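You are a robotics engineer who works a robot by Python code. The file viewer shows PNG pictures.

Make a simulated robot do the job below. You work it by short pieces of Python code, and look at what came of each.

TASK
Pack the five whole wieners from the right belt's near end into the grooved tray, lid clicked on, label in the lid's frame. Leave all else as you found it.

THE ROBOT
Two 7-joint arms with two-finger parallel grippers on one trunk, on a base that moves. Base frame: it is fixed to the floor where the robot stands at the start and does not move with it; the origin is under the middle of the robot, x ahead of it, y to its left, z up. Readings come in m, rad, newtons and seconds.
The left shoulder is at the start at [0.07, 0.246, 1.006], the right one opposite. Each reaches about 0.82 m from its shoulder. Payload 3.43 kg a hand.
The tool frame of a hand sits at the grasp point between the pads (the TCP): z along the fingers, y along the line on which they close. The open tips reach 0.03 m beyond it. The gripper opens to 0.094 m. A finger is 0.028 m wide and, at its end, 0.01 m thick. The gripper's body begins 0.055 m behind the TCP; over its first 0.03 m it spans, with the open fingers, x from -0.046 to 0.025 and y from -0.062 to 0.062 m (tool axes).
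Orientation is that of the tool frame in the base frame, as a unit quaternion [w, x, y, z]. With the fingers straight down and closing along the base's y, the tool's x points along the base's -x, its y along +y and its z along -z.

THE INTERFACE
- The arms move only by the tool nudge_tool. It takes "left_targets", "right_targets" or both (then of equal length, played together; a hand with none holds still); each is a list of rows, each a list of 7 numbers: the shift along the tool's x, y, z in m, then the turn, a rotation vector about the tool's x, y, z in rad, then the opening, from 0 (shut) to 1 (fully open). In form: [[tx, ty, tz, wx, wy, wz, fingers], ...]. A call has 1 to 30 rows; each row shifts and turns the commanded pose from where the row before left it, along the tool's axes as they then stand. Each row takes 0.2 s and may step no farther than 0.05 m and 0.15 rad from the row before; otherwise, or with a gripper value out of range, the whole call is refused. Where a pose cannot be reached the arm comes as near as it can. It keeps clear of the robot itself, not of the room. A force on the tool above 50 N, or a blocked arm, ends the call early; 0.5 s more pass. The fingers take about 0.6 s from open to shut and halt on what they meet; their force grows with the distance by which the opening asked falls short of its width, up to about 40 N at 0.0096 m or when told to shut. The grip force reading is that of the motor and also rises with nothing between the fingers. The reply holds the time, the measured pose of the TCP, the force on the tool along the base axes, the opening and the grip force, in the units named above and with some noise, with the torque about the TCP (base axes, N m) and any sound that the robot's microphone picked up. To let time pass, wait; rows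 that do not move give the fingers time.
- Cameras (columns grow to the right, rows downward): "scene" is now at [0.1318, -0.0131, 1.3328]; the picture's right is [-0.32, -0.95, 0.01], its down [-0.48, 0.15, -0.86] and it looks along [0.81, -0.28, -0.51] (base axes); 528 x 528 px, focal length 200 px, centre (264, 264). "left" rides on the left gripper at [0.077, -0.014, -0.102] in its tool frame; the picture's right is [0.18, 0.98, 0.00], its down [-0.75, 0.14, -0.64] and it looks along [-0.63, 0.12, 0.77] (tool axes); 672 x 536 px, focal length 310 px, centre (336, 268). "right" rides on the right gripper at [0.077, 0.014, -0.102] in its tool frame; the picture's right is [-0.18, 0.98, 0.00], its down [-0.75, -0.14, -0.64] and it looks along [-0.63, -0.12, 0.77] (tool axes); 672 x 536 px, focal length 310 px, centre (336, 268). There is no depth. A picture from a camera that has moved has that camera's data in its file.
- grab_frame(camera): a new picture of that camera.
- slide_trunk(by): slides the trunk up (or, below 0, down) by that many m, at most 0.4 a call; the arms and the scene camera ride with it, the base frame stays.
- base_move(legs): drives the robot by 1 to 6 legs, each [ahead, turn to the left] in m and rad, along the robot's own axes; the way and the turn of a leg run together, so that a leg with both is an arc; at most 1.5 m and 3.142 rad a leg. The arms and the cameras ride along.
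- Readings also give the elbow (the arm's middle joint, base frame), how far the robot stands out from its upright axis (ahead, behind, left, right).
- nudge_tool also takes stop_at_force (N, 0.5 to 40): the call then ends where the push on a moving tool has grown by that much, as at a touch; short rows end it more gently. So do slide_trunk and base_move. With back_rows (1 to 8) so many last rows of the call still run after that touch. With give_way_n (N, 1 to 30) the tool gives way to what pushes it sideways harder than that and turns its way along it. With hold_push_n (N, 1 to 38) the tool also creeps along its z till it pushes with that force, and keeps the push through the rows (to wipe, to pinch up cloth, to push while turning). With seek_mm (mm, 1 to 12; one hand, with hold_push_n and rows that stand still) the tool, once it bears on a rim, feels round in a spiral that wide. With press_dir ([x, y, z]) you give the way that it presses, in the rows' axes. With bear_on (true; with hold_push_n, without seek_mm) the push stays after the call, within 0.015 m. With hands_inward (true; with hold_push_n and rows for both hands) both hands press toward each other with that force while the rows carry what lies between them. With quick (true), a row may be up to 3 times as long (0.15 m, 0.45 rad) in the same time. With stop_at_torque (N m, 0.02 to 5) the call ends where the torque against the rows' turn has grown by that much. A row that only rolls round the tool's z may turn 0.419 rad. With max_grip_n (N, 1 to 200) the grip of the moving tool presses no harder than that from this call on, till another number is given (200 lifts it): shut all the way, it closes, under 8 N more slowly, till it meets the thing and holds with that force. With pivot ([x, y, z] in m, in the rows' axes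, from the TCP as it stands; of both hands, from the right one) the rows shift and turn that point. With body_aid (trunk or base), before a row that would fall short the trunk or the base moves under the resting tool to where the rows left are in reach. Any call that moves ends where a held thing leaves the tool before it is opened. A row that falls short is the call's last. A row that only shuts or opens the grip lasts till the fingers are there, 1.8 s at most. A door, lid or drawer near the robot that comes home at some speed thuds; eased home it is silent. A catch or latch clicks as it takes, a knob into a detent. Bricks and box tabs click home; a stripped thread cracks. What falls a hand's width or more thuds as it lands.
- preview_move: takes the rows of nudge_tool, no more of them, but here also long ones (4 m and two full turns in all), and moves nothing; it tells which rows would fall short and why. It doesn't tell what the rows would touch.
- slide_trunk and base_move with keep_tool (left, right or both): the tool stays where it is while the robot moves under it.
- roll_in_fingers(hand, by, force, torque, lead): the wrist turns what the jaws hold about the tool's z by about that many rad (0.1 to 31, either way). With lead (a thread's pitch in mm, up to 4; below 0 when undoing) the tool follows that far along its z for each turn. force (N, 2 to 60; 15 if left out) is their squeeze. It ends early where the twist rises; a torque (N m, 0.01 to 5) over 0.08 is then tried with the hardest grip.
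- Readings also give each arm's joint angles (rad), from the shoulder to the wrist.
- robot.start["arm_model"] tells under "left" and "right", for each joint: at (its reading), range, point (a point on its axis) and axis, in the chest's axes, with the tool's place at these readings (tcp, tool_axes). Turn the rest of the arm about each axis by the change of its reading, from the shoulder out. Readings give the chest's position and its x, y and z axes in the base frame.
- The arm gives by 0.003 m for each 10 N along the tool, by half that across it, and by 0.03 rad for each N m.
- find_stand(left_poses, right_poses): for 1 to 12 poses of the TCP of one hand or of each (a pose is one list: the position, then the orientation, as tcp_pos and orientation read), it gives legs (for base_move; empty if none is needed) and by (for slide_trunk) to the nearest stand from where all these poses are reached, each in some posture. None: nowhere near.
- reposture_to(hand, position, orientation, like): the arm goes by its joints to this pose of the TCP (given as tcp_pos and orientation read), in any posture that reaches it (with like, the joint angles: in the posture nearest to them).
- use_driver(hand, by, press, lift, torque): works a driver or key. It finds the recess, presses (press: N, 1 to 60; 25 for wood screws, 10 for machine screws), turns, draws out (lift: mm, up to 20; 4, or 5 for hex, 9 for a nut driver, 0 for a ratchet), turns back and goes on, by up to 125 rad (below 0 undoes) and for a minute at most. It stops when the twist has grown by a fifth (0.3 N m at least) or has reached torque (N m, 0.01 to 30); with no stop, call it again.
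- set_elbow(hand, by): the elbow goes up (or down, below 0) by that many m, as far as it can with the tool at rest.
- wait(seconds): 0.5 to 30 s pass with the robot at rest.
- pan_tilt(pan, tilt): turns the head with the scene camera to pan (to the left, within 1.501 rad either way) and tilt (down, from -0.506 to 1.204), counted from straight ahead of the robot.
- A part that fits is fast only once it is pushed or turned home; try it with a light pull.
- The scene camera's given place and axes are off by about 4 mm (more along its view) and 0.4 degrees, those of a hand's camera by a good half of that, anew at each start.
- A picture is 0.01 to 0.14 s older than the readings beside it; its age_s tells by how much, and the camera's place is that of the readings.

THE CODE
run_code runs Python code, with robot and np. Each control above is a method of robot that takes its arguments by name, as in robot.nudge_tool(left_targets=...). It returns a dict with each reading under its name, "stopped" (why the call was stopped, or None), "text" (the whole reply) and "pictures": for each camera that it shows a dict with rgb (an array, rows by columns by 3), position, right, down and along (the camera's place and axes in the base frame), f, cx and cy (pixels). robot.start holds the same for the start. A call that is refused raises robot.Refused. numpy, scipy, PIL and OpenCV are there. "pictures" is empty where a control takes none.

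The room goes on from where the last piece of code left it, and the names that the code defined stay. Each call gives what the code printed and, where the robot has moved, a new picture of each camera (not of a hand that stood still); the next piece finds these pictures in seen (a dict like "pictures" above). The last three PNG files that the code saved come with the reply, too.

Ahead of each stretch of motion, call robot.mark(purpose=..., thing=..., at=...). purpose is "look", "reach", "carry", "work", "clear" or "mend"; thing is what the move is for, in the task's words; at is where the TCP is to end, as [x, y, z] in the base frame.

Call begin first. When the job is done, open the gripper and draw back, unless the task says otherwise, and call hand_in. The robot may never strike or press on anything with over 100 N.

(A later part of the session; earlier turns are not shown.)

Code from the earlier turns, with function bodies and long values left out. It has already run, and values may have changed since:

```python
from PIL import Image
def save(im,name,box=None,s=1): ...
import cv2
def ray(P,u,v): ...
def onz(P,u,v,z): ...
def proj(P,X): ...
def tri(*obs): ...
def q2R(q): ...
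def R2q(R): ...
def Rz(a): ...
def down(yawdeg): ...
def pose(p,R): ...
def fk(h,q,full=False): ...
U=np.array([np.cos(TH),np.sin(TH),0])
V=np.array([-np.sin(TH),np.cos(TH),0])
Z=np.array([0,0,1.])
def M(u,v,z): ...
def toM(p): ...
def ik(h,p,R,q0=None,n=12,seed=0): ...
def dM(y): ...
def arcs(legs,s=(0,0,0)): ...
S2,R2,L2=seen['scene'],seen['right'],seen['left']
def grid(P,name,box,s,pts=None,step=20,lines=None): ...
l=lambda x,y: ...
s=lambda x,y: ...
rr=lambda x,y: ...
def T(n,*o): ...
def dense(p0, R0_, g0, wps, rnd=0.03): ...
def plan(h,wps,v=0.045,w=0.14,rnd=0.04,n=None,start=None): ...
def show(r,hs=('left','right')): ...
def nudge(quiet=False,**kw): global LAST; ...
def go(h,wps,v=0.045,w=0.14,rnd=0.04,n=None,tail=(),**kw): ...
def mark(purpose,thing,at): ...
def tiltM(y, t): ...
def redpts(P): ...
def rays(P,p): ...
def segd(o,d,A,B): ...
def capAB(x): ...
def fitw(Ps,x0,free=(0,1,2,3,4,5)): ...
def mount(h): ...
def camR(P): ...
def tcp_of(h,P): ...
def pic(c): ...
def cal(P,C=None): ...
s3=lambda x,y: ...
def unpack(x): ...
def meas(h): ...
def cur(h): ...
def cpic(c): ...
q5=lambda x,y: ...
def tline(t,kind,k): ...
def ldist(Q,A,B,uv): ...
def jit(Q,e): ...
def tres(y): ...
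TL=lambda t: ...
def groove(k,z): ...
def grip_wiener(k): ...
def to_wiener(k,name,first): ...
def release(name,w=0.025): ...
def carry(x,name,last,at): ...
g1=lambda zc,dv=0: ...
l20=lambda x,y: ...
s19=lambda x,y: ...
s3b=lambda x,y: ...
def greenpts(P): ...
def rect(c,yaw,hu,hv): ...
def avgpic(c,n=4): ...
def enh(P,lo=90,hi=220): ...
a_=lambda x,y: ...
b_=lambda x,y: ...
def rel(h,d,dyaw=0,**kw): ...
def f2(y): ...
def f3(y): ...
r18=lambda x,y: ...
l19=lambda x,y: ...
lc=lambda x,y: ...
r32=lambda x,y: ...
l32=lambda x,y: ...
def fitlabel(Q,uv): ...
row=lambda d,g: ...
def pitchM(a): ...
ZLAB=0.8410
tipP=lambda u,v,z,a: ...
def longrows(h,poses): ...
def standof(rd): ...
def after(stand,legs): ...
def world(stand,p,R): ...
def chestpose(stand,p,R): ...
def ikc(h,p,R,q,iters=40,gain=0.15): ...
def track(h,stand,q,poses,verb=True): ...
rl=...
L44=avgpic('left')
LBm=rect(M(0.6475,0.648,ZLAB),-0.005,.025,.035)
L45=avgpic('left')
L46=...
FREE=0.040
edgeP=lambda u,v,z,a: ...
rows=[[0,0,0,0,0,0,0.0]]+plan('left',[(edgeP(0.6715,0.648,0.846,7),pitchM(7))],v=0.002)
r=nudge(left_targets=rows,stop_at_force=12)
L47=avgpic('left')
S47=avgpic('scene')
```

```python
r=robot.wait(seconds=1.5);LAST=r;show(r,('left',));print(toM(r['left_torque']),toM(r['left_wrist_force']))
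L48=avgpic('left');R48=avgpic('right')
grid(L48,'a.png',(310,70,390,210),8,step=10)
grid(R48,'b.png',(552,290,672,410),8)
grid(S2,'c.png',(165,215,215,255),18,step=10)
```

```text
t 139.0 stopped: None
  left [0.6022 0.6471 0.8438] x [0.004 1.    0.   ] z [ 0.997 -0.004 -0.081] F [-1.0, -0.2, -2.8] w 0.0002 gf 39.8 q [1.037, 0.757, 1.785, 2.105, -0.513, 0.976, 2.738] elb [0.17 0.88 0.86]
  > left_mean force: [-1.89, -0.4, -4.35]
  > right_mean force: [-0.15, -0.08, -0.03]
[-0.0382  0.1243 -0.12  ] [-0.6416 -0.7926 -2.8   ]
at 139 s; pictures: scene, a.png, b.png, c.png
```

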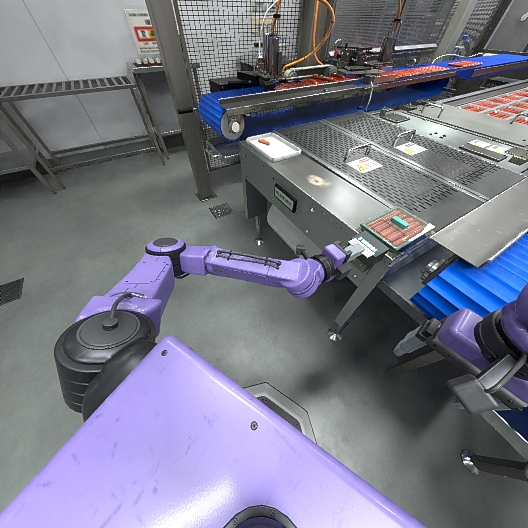

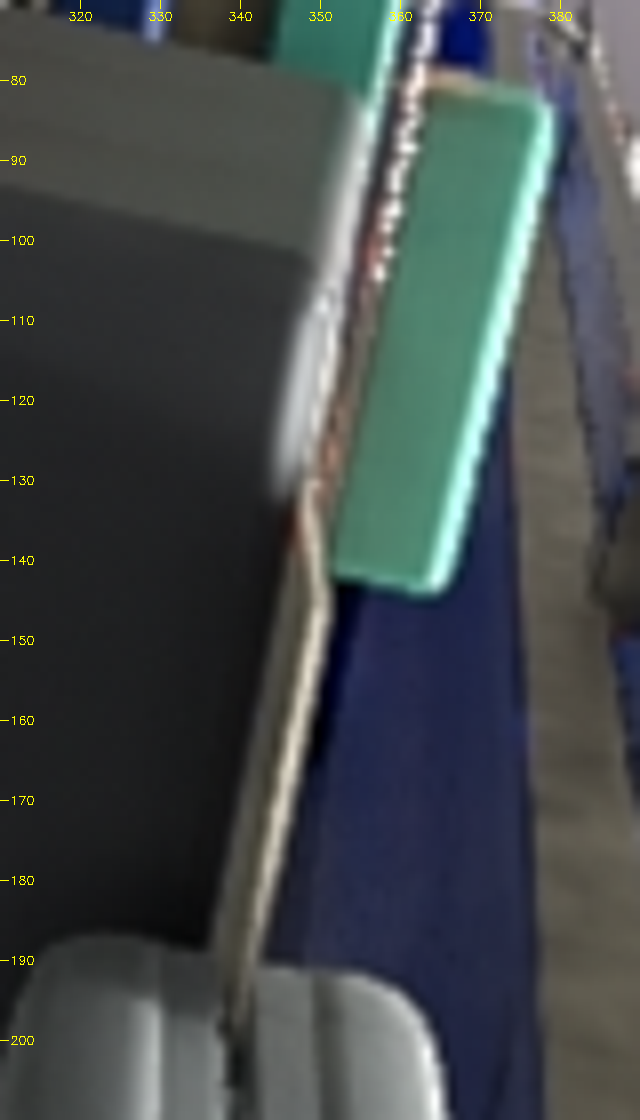

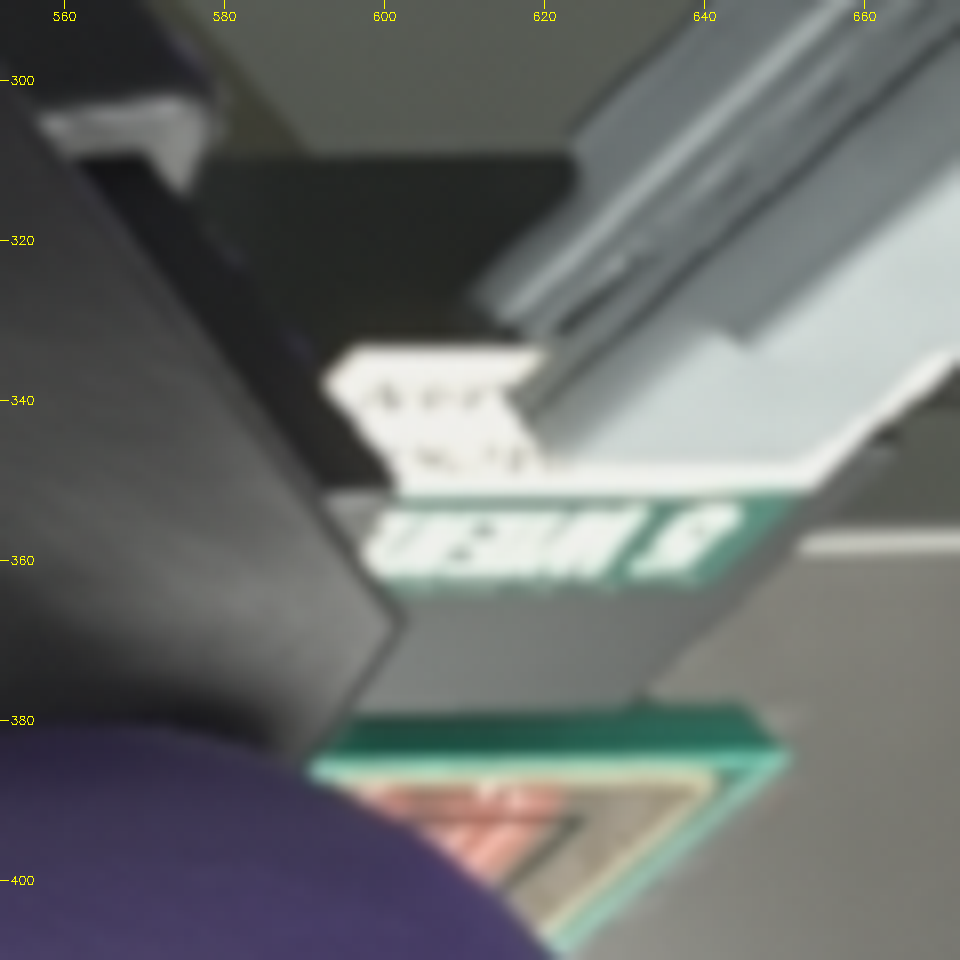

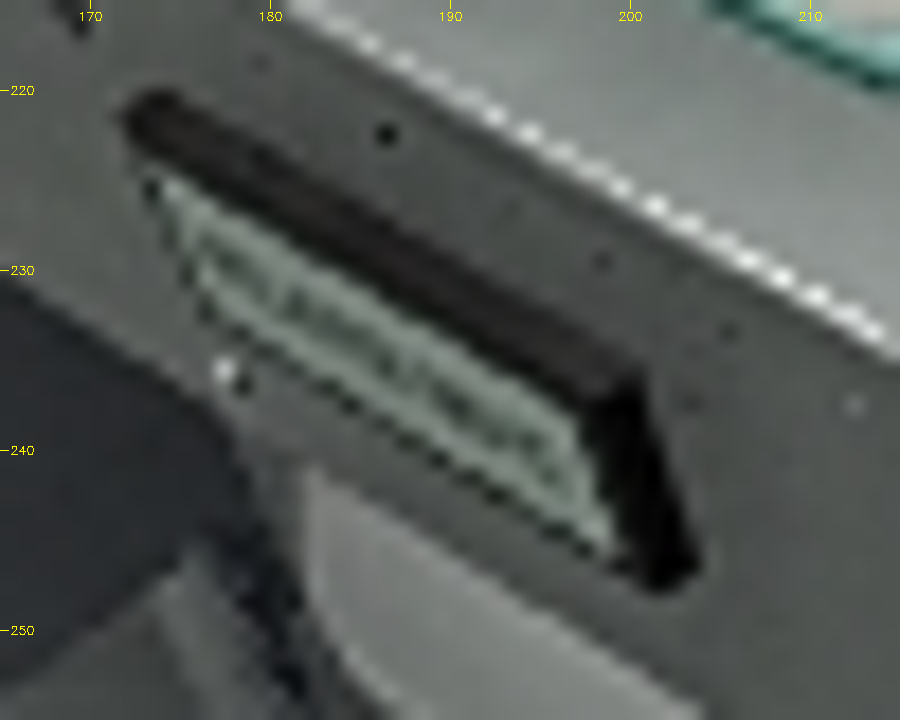

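```python
mark('work','label, peeled off its holder',edgeP(0.6715,0.6472,0.845,14))
rows=plan('left',[(edgeP(0.6715,0.6472,0.845,14),pitchM(14))],v=0.0016)
print(len(rows))
r=nudge(left_targets=rows,stop_at_force=16);print(toM(r['left_torque']),toM(r['left_wrist_force']))
L49=avgpic('left');R49=avgpic('right')
grid(L49,'a.png',(290,60,430,220),6,step=10)
grid(R49,'b.png',(552,290,672,410),8)
```

```text
14
t 141.6 stopped: stopped in row 11 (left hand): the force on the tool changed by as much as was asked; the commanded pose now lies on the row's line, as far along as the tool got
  left [0.6034 0.6471 0.8476] x [0.006 1.    0.002] z [ 0.978 -0.005 -0.21 ] F [-1.0, -2.4, -4.8] w 0.0002 gf 40.4 q [1.148, 0.761, 1.759, 2.119, -0.267, 1.037, 2.602] elb [0.17 0.88 0.88]
  > left joints allow a turn about the tool's z of: [5.236, -1.222]
  > stopped in row 11 (left hand): the force on the tool changed by as much as was asked; the commanded pose now lies on the row's line, as far along as the tool got
[-0.0714  0.1487  0.09  ] [ 0.7636 -2.4853 -4.8   ]
at 142 s; pictures: scene, left, a.png, b.png
```

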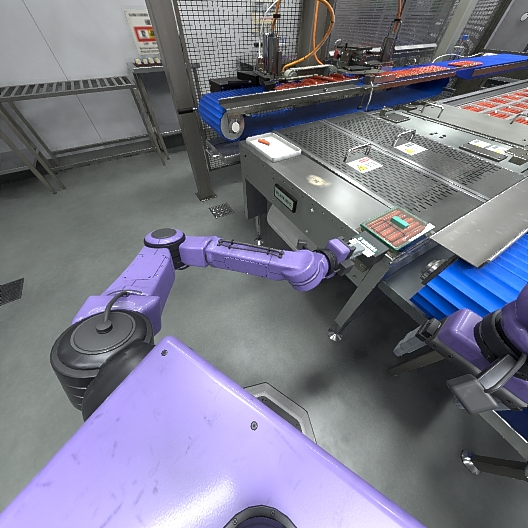

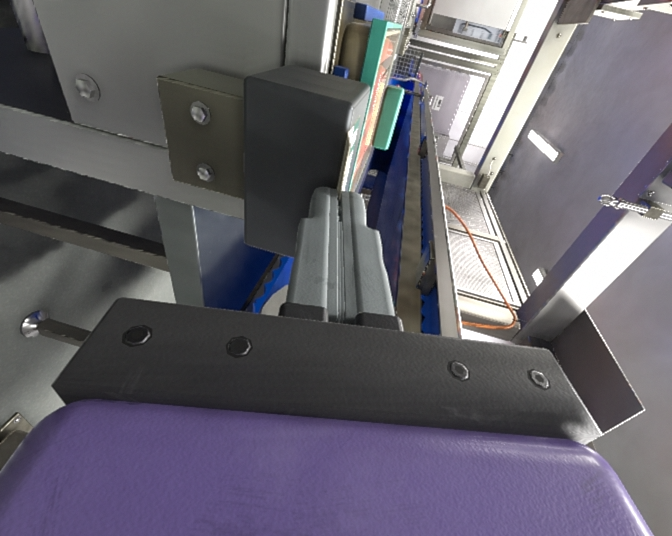

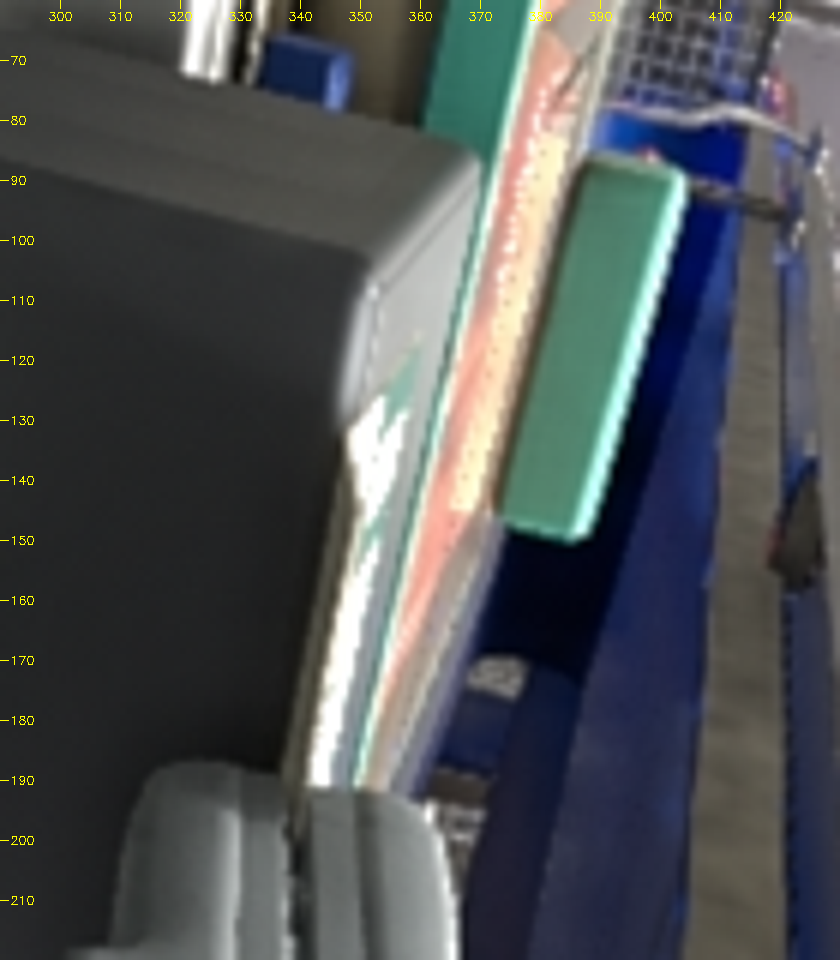

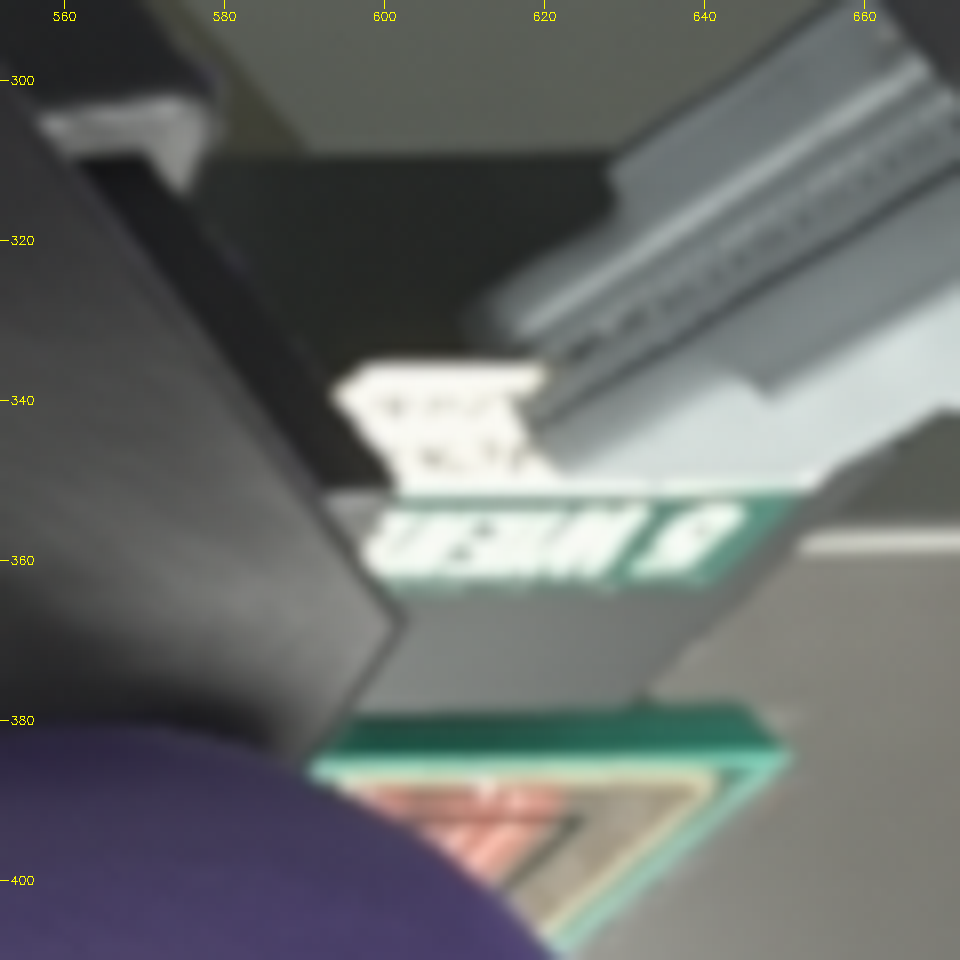

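```python
def onv(P,u,v,vv):
    o,d=ray(P,u,v);return o+d*(vv-o@V)/(d@V)
for n,P,pts in [('L49',L49,[(349.5,146),(347,131),(360,116)]),('L48',L48,[(351.3,146),(348.5,130)]),('L46',L46,[(350.5,145.5),(346.5,128)]),('L45',L45,[(351,146),(347.5,128)])]:
    print(n,[toM(onv(cal(P),*p,0.683)) for p in pts])
grid(L46,'a.png',(320,100,380,200),10,step=10)
grid(L48,'b.png',(320,100,380,200),10,step=10)
grid(L49,'c.png',(320,100,380,200),10,step=10)
```

```text
L49 [array([0.6266, 0.683 , 0.843 ]), array([0.645 , 0.683 , 0.8386]), array([0.6762, 0.683 , 0.8397])]
L48 [array([0.6239, 0.683 , 0.8411]), array([0.6438, 0.683 , 0.839 ])]
L46 [array([0.6267, 0.683 , 0.8403]), array([0.6492, 0.683 , 0.8392])]
L45 [array([0.6277, 0.683 , 0.8409]), array([0.6511, 0.683 , 0.8401])]
at 142 s; pictures: a.png, b.png, c.png
```

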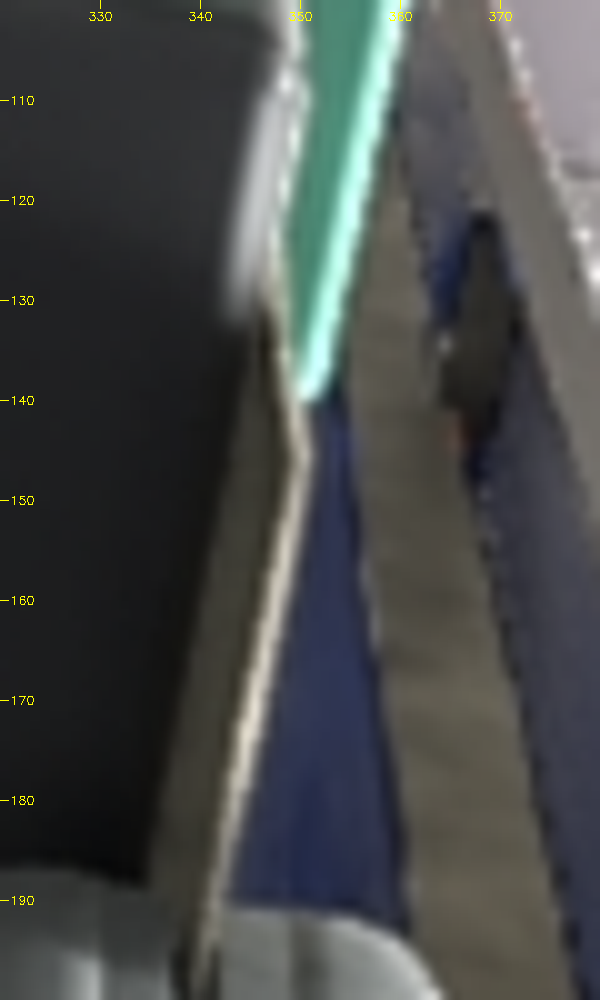

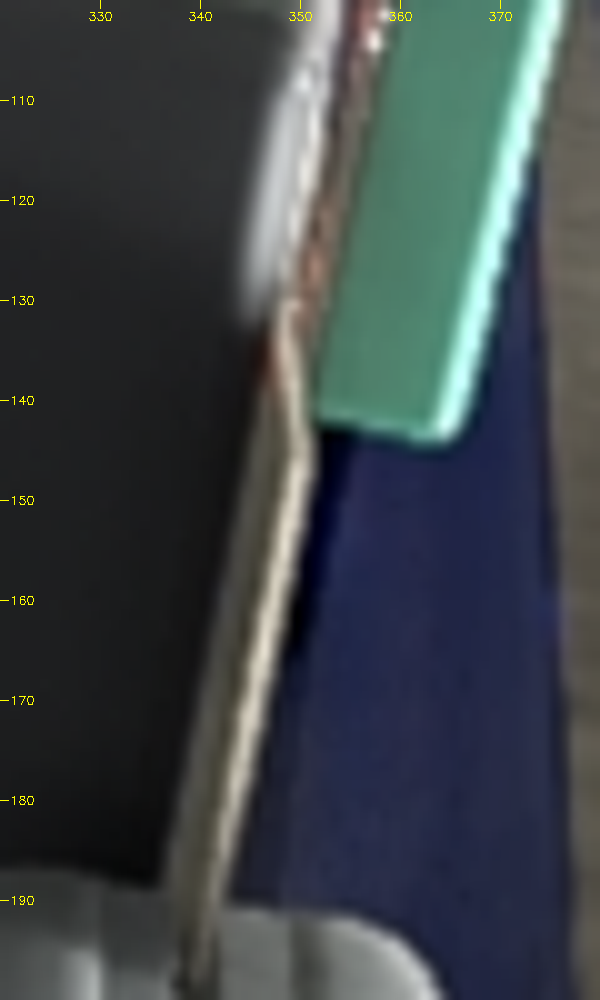

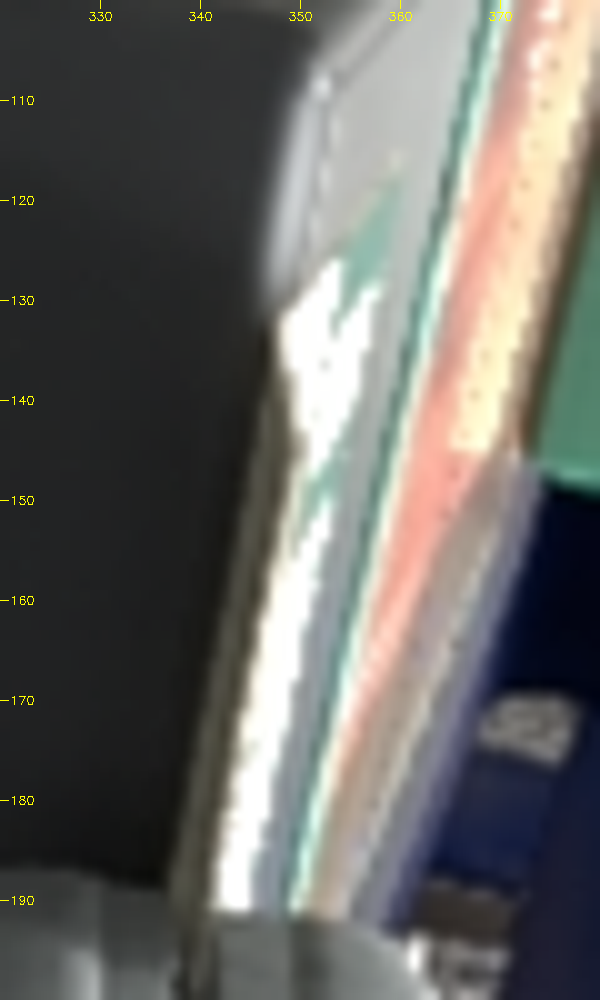

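```python
mark('work','label, drawn off its holder',cur('left')[0]-cur('left')[1][:,2]*0.01)
LOG=[]
def meanF(r,h='left'):
    return toM(r.get(h+'_mean force',r[h+'_wrist_force']))
fmax=0
for i in range(4):
    r=nudge(left_targets=[[0,0,-0.0025,0,0,0,0.0]],quiet=True)
    F=toM(r['left_wrist_force']);P=cpic('left');LOG.append((P,cpic('right')))
    print(i,toM(cur('left')[0]),F.round(1),toM(r['left_torque']).round(2),r['left_gripper_width'],r['left_grip_force'],[l_ for l_ in r['text'].split('\n') if 'heard' in l_])
    f=np.linalg.norm(F)
    if r['stopped'] or f>17 or f<1.8: break
Image.fromarray(np.hstack([cv2.resize(P['rgb'][90:210,320:390],None,fx=5,fy=5,interpolation=cv2.INTER_CUBIC) for P,_ in LOG])).save('a.png')
grid(LOG[-1][1],'b.png',(552,290,672,410),8)
```

```text
0 [0.603  0.6477 0.8478] [ 5.9 -2.5 -5.7] [-0.09  0.19 -0.06] 0.0002 39.9 []
1 [0.603  0.6476 0.8478] [10.3 -3.5 -6.1] [-0.09  0.15  0.  ] 0.0002 39.9 []
2 [0.603  0.6477 0.8478] [17.4 -3.2 -6.4] [-0.12  0.13 -0.07] 0.0002 40.4 []
at 143 s; pictures: scene, a.png, b.png
```

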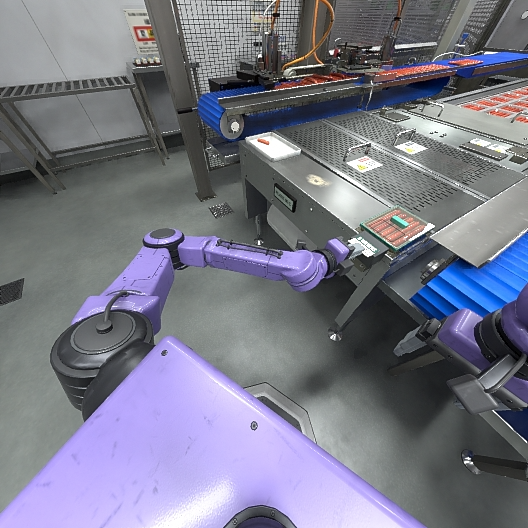

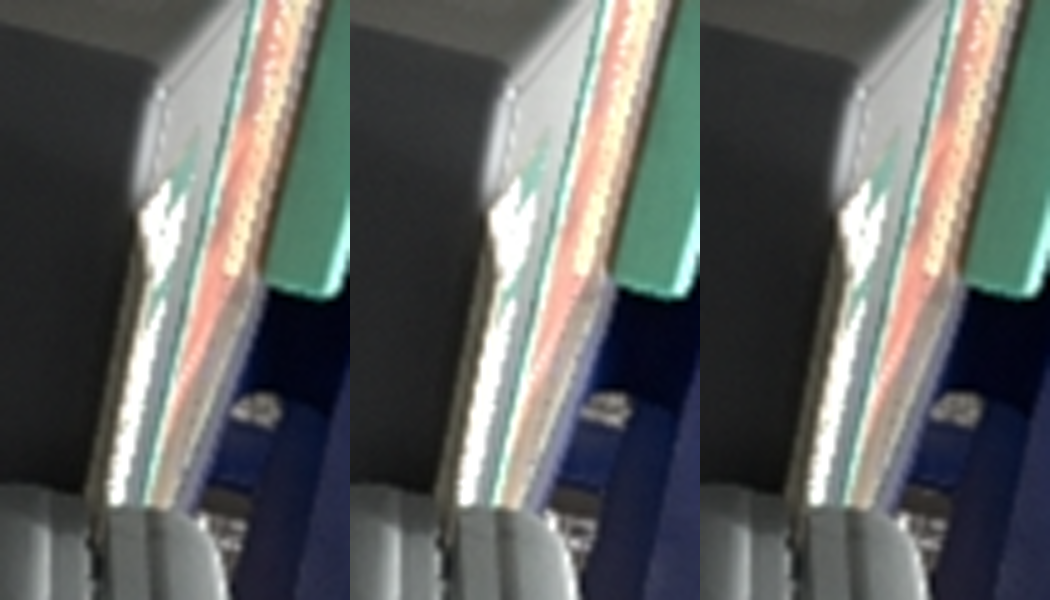

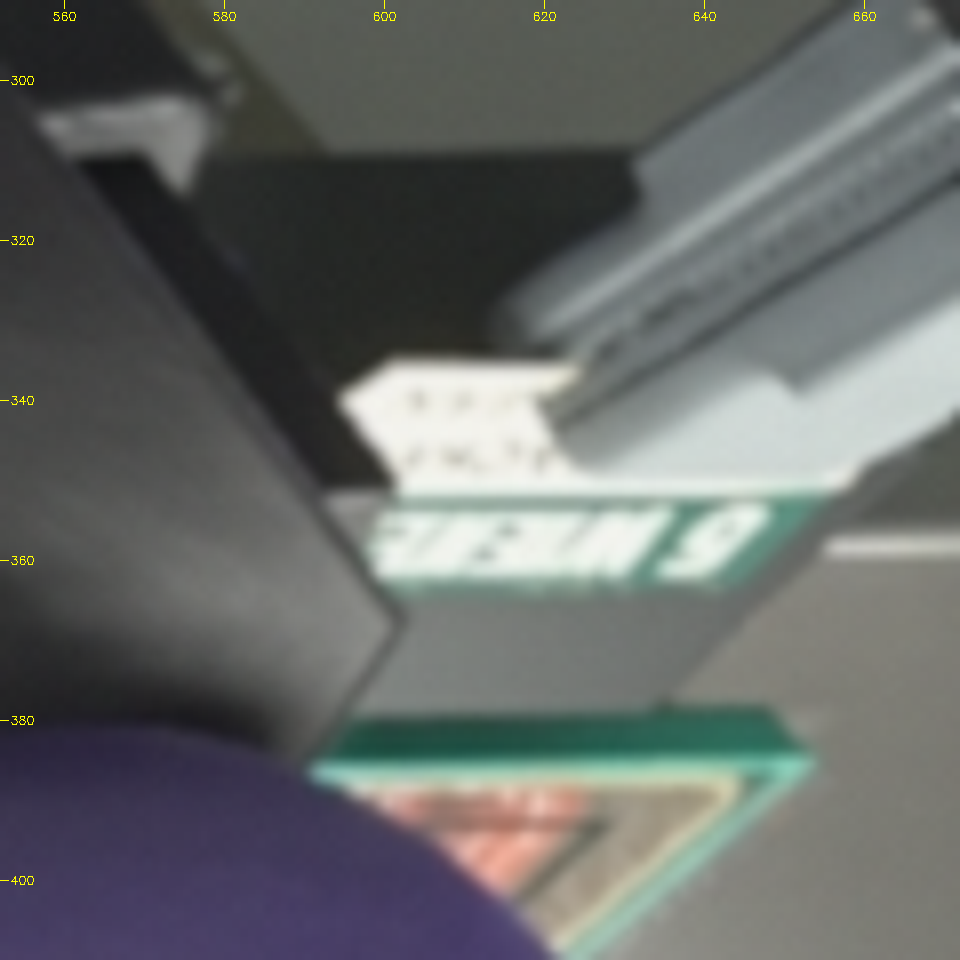

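```python
HG=M(0.639,0.6475,0.840)
mark('work','label, peeled off its holder',HG-pitchM(45)[:,2]*0.04)
rows=[[0,0,0.0045,0,0,0,0.0]]+[[0,0,0,0.072,0,0,0.0]]*8
r=nudge(left_targets=rows,pivot=[0,0,0.040],stop_at_force=25);print(toM(r['left_torque']),toM(r['left_wrist_force']))
L50=avgpic('left');R50=avgpic('right')
grid(L50,'a.png',(270,60,450,240),6,step=10)
grid(R50,'b.png',(552,290,672,410),8)
```

```text
t 145.4 stopped: None
  left [0.6124 0.6468 0.8671] x [0.012 1.    0.002] z [ 0.712 -0.007 -0.702] F [4.4, -4.8, -7.5] w 0.0002 gf 40.0 q [1.517, 0.62, 1.73, 1.904, 0.586, 1.379, 2.07] elb [0.23 0.87 0.96]
  > left joints allow a turn about the tool's z of: [6.283, -1.745]
[-0.0857  0.0719  0.1   ] [ 6.4514 -0.8825 -7.5   ]
at 145 s; pictures: scene, left, a.png, b.png
```

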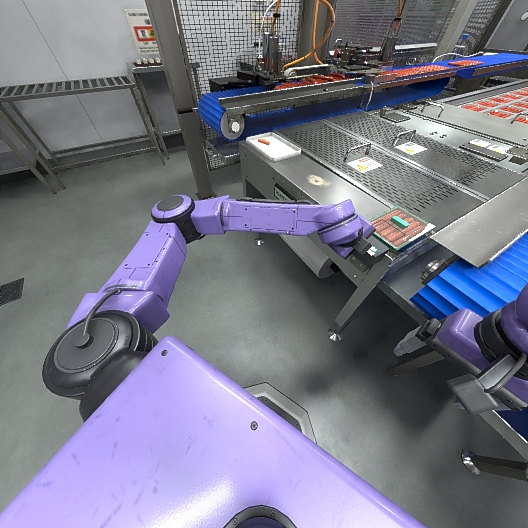

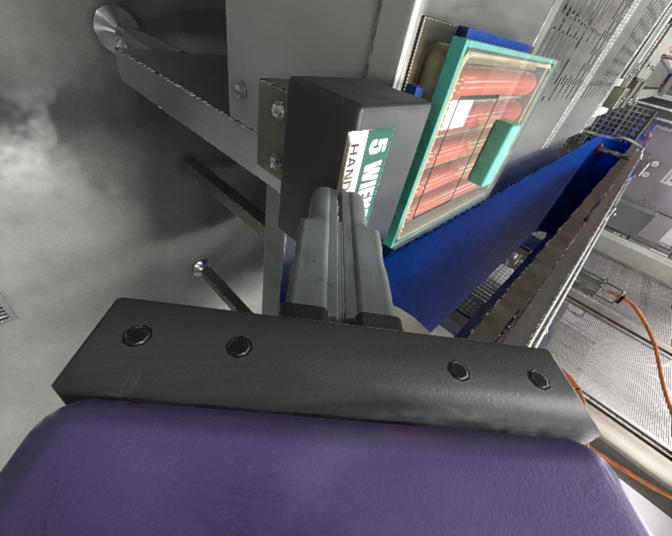

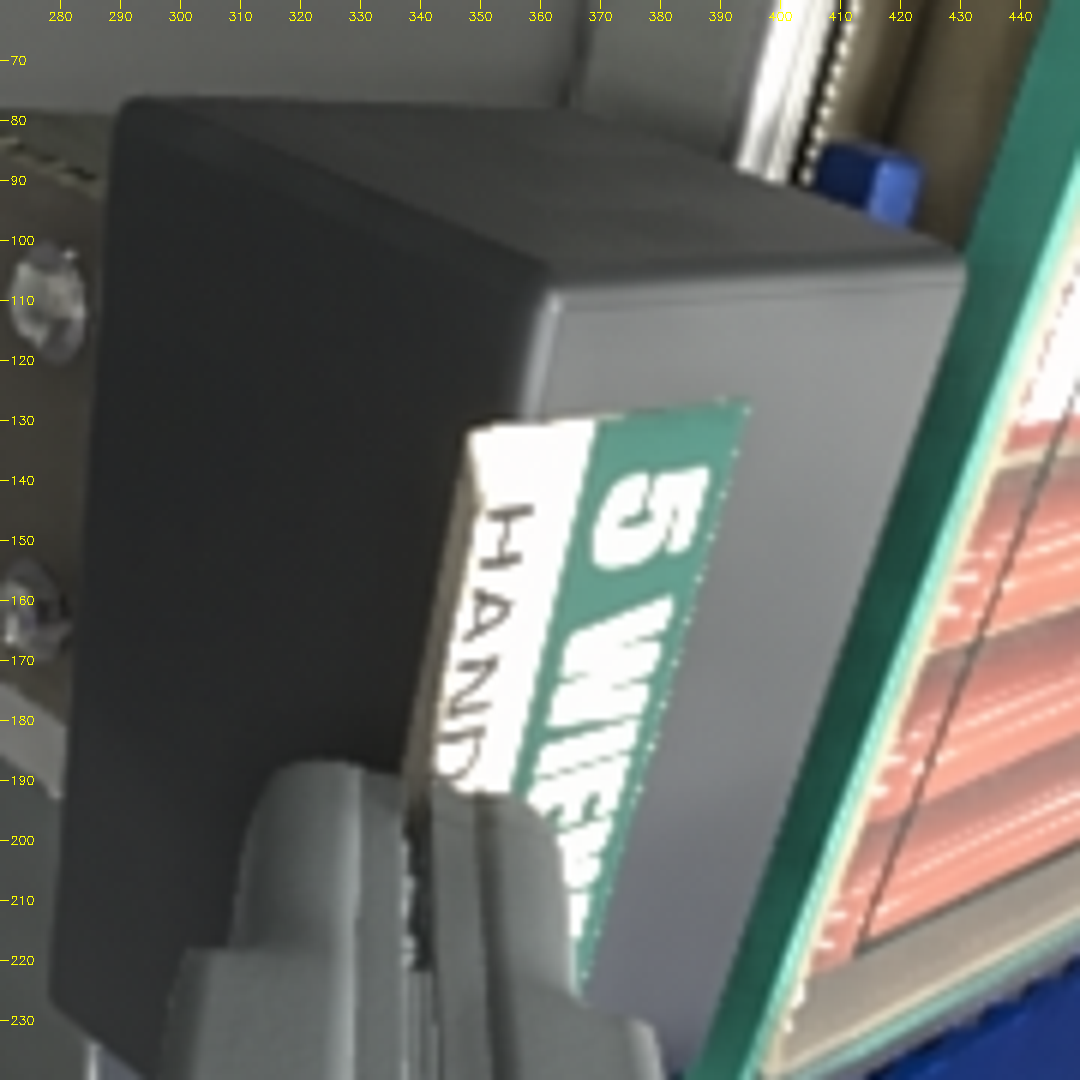

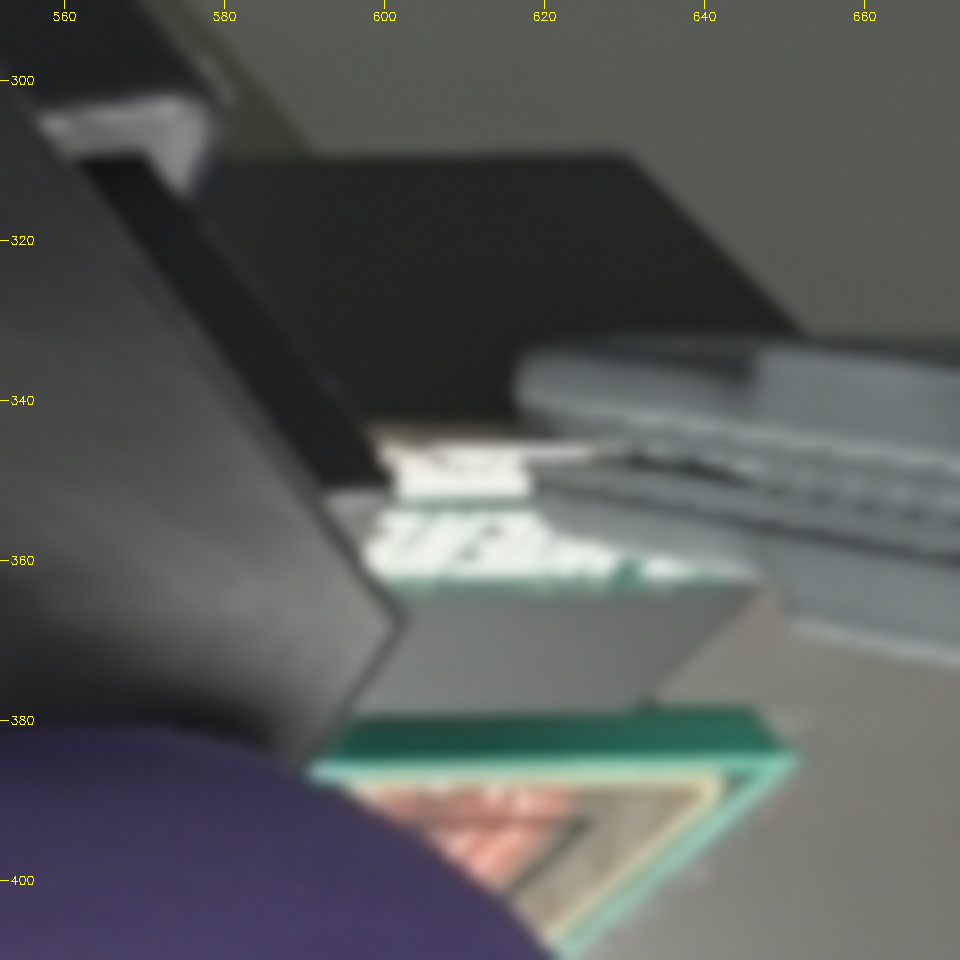

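```python
LOG=[]
for i in range(3):
    r=nudge(left_targets=[[0,0,-0.002,0,0,0,0.0],[0,0,0,0,0,0,0.0]],quiet=True)
    F=toM(r['left_wrist_force']);P=cpic('left');LOG.append((P,cpic('right')))
    print(i,toM(cur('left')[0]),F.round(1),toM(r['left_torque']).round(2),r['left_gripper_width'],r['left_grip_force'],[l_ for l_ in r['text'].split('\n') if 'heard' in l_])
    f=np.linalg.norm(F)
    if r['stopped'] or f>20 or f<5: break
Image.fromarray(np.hstack([cv2.resize(P['rgb'][100:230,320:410],None,fx=4,fy=4,interpolation=cv2.INTER_CUBIC) for P,_ in LOG])).save('a.png')
```

```text
0 [0.6124 0.6465 0.8677] [  8.1  -2.6 -10.1] [-0.09  0.06  0.05] 0.0002 40.3 []
1 [0.6134 0.6469 0.8679] [ 10.1  -3.9 -12.2] [0.01 0.06 0.08] 0.0002 39.8 []
2 [0.6135 0.6468 0.868 ] [ 12.1  -4.4 -15.5] [0.09 0.08 0.2 ] 0.0002 39.5 []
at 147 s; pictures: scene, a.png
```

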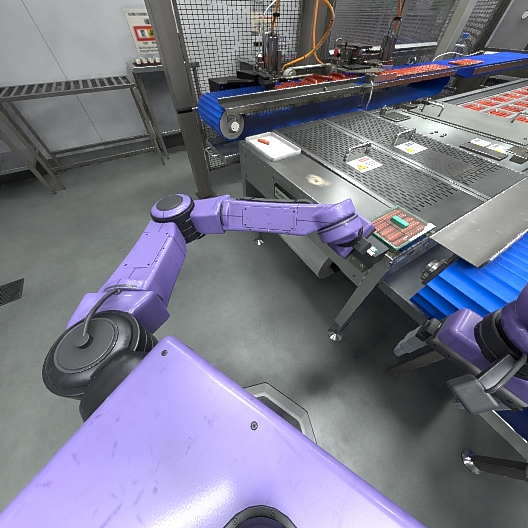

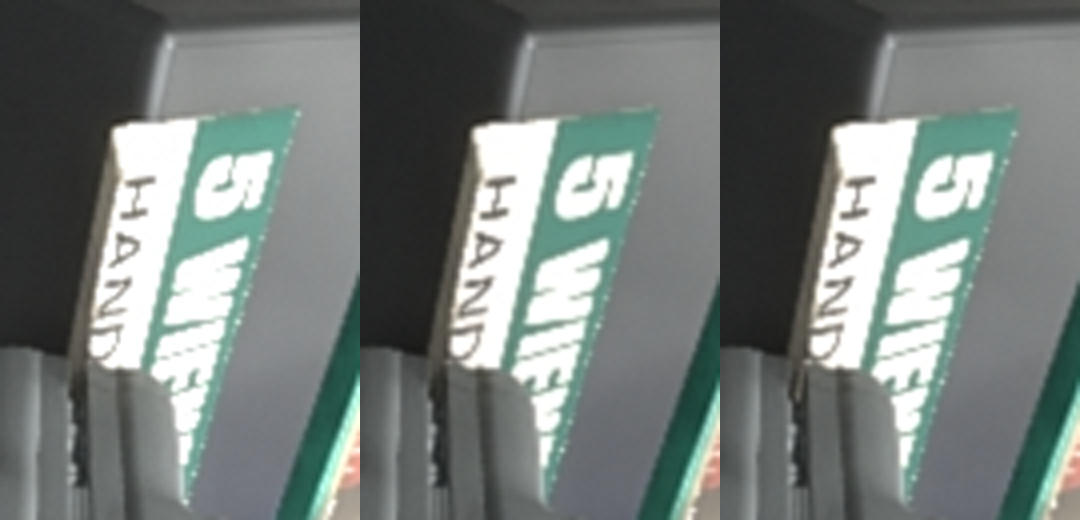

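```python
mark('work','label, peeled off its holder',HG+Z*0.04)
rows=[[-0.001,0,0.006,0,0,0,0.0]]+[[0,0,0,0.079,0,0,0.0]]*10
print(robot.preview_move(left_targets=longrows('left',[(HG+Z*0.04,pitchM(90)),(HG+Z*0.08+U*0.035,pitchM(90))]))['text'])
r=nudge(left_targets=rows,pivot=[0,0,0.040],stop_at_force=25);print(toM(r['left_torque']),toM(r['left_wrist_force']))
L51=avgpic('left');R51=avgpic('right')
grid(L51,'a.png',(270,60,450,240),6,step=10)
grid(R51,'b.png',(552,290,672,410),8)
```

```text
every row is in reach
t 149.7 stopped: None
  left [0.6397 0.6464 0.8786] x [ 0.009  1.    -0.002] z [ 0.004 -0.002 -1.   ] F [0.8, -1.8, -6.9] w 0.0002 gf 40.1 q [1.799, 0.093, 1.513, 0.963, 1.089, 2.049, 1.283] elb [0.32 0.75 1.03]
  > left joints allow a turn about the tool's z of: [4.189, -1.745]
[ 0.0012 -0.064   0.06  ] [ 1.7653 -0.8739 -6.9   ]
at 150 s; pictures: scene, left, a.png, b.png
```

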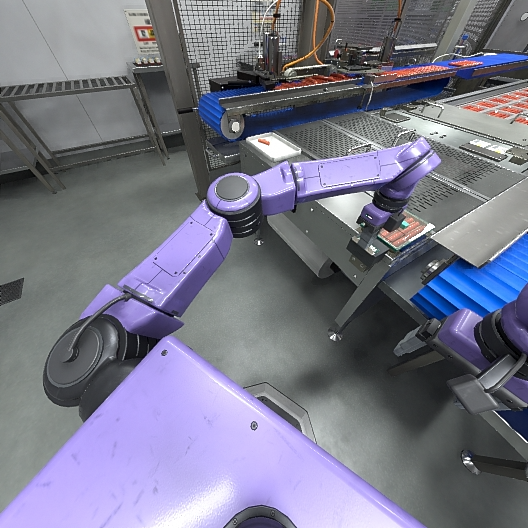

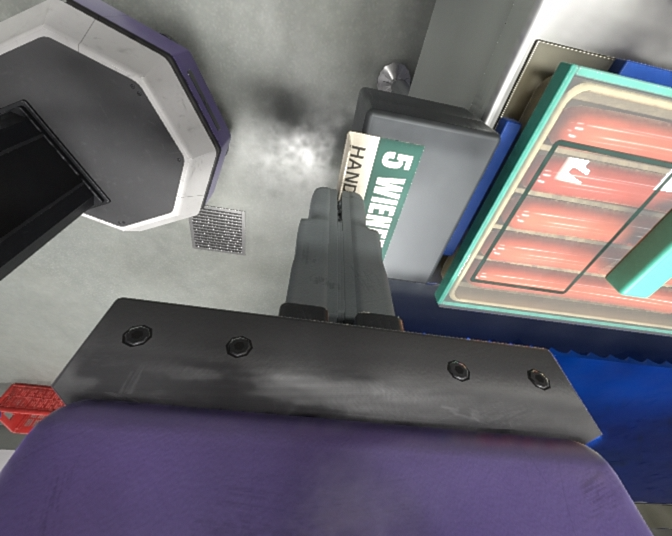

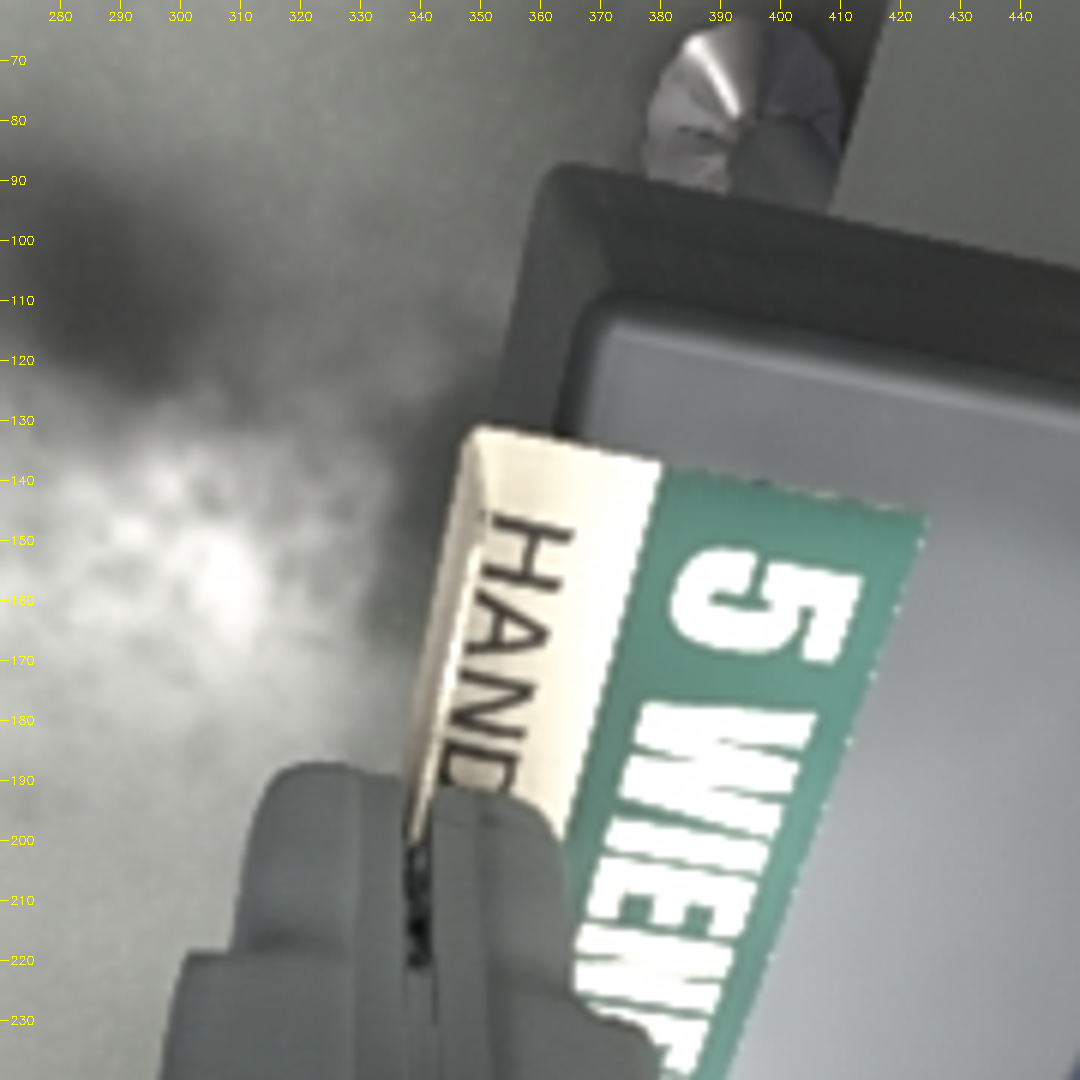

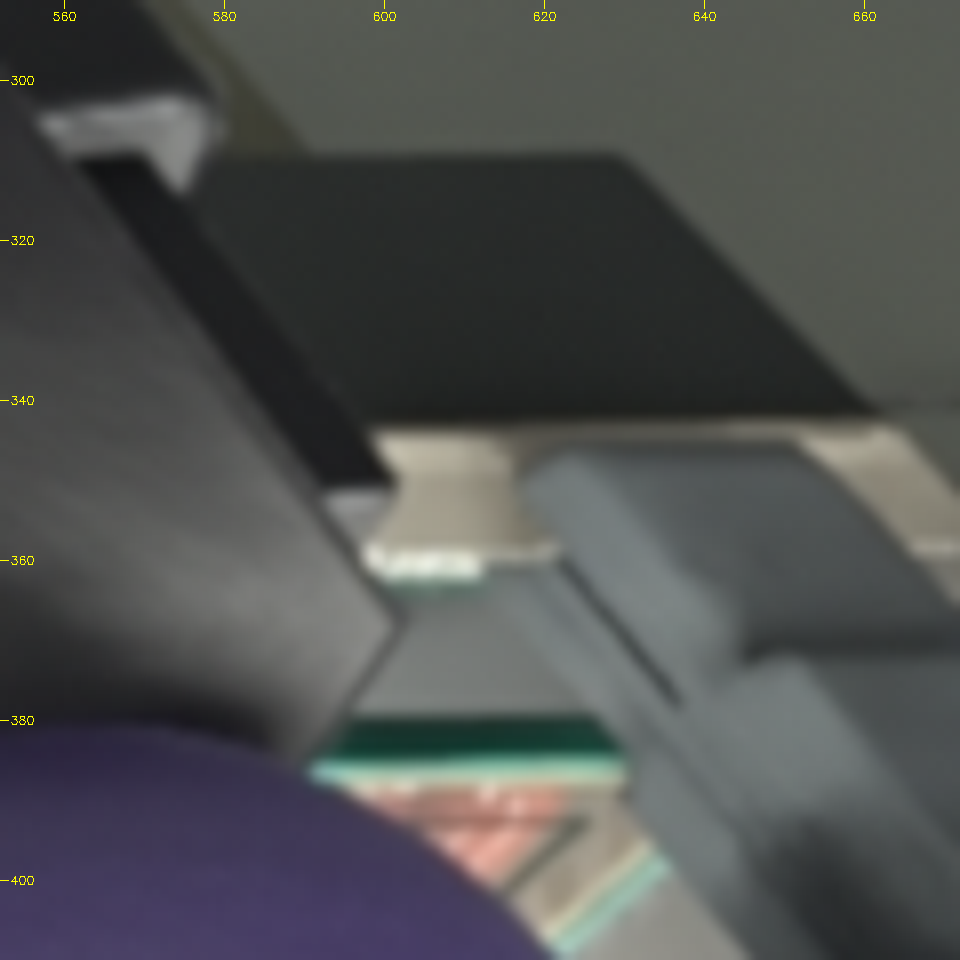

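```python
LOG=[];fprev=0
for i in range(7):
    r=nudge(left_targets=[[0,0,-0.002,0,0,0,0.0]],quiet=True)
    F=toM(r['left_wrist_force']);P=cpic('left');LOG.append((P,cpic('right')))
    print(i,toM(cur('left')[0]),F.round(1),toM(r['left_torque']).round(2),r['left_gripper_width'],r['left_grip_force'],[l_ for l_ in r['text'].split('\n') if 'heard' in l_])
    f=np.linalg.norm(F)
    if r['stopped'] or f>26 or f<fprev-2 or f<3: break
    fprev=f
Image.fromarray(np.hstack([cv2.resize(P['rgb'][100:230,320:440],None,fx=3,fy=3,interpolation=cv2.INTER_CUBIC) for P,_ in LOG[-3:]])).save('a.png')
grid(LOG[-1][1],'b.png',(552,290,672,410),8)
```

```text
0 [0.6394 0.6464 0.8793] [ 0.7  0.9 -9.5] [ 0.02 -0.02  0.02] 0.0002 40.2 []
1 [0.6395 0.6464 0.8793] [ -0.6  -0.6 -15.1] [0.16 0.03 0.05] 0.0002 40.1 []
2 [0.6395 0.6461 0.8788] [ -1.8  -0.8 -20.9] [0.11 0.08 0.02] 0.0002 40.3 []
3 [0.6396 0.6461 0.8789] [ -2.5  -1.5 -25.3] [0.01 0.1  0.05] 0.0002 40.4 []
4 [0.6393 0.6459 0.8923] [-0.2 -0.4 -1.1] [ 0.01 -0.01  0.  ] 0.0002 39.9 []
at 152 s; pictures: scene, left, a.png, b.png
```

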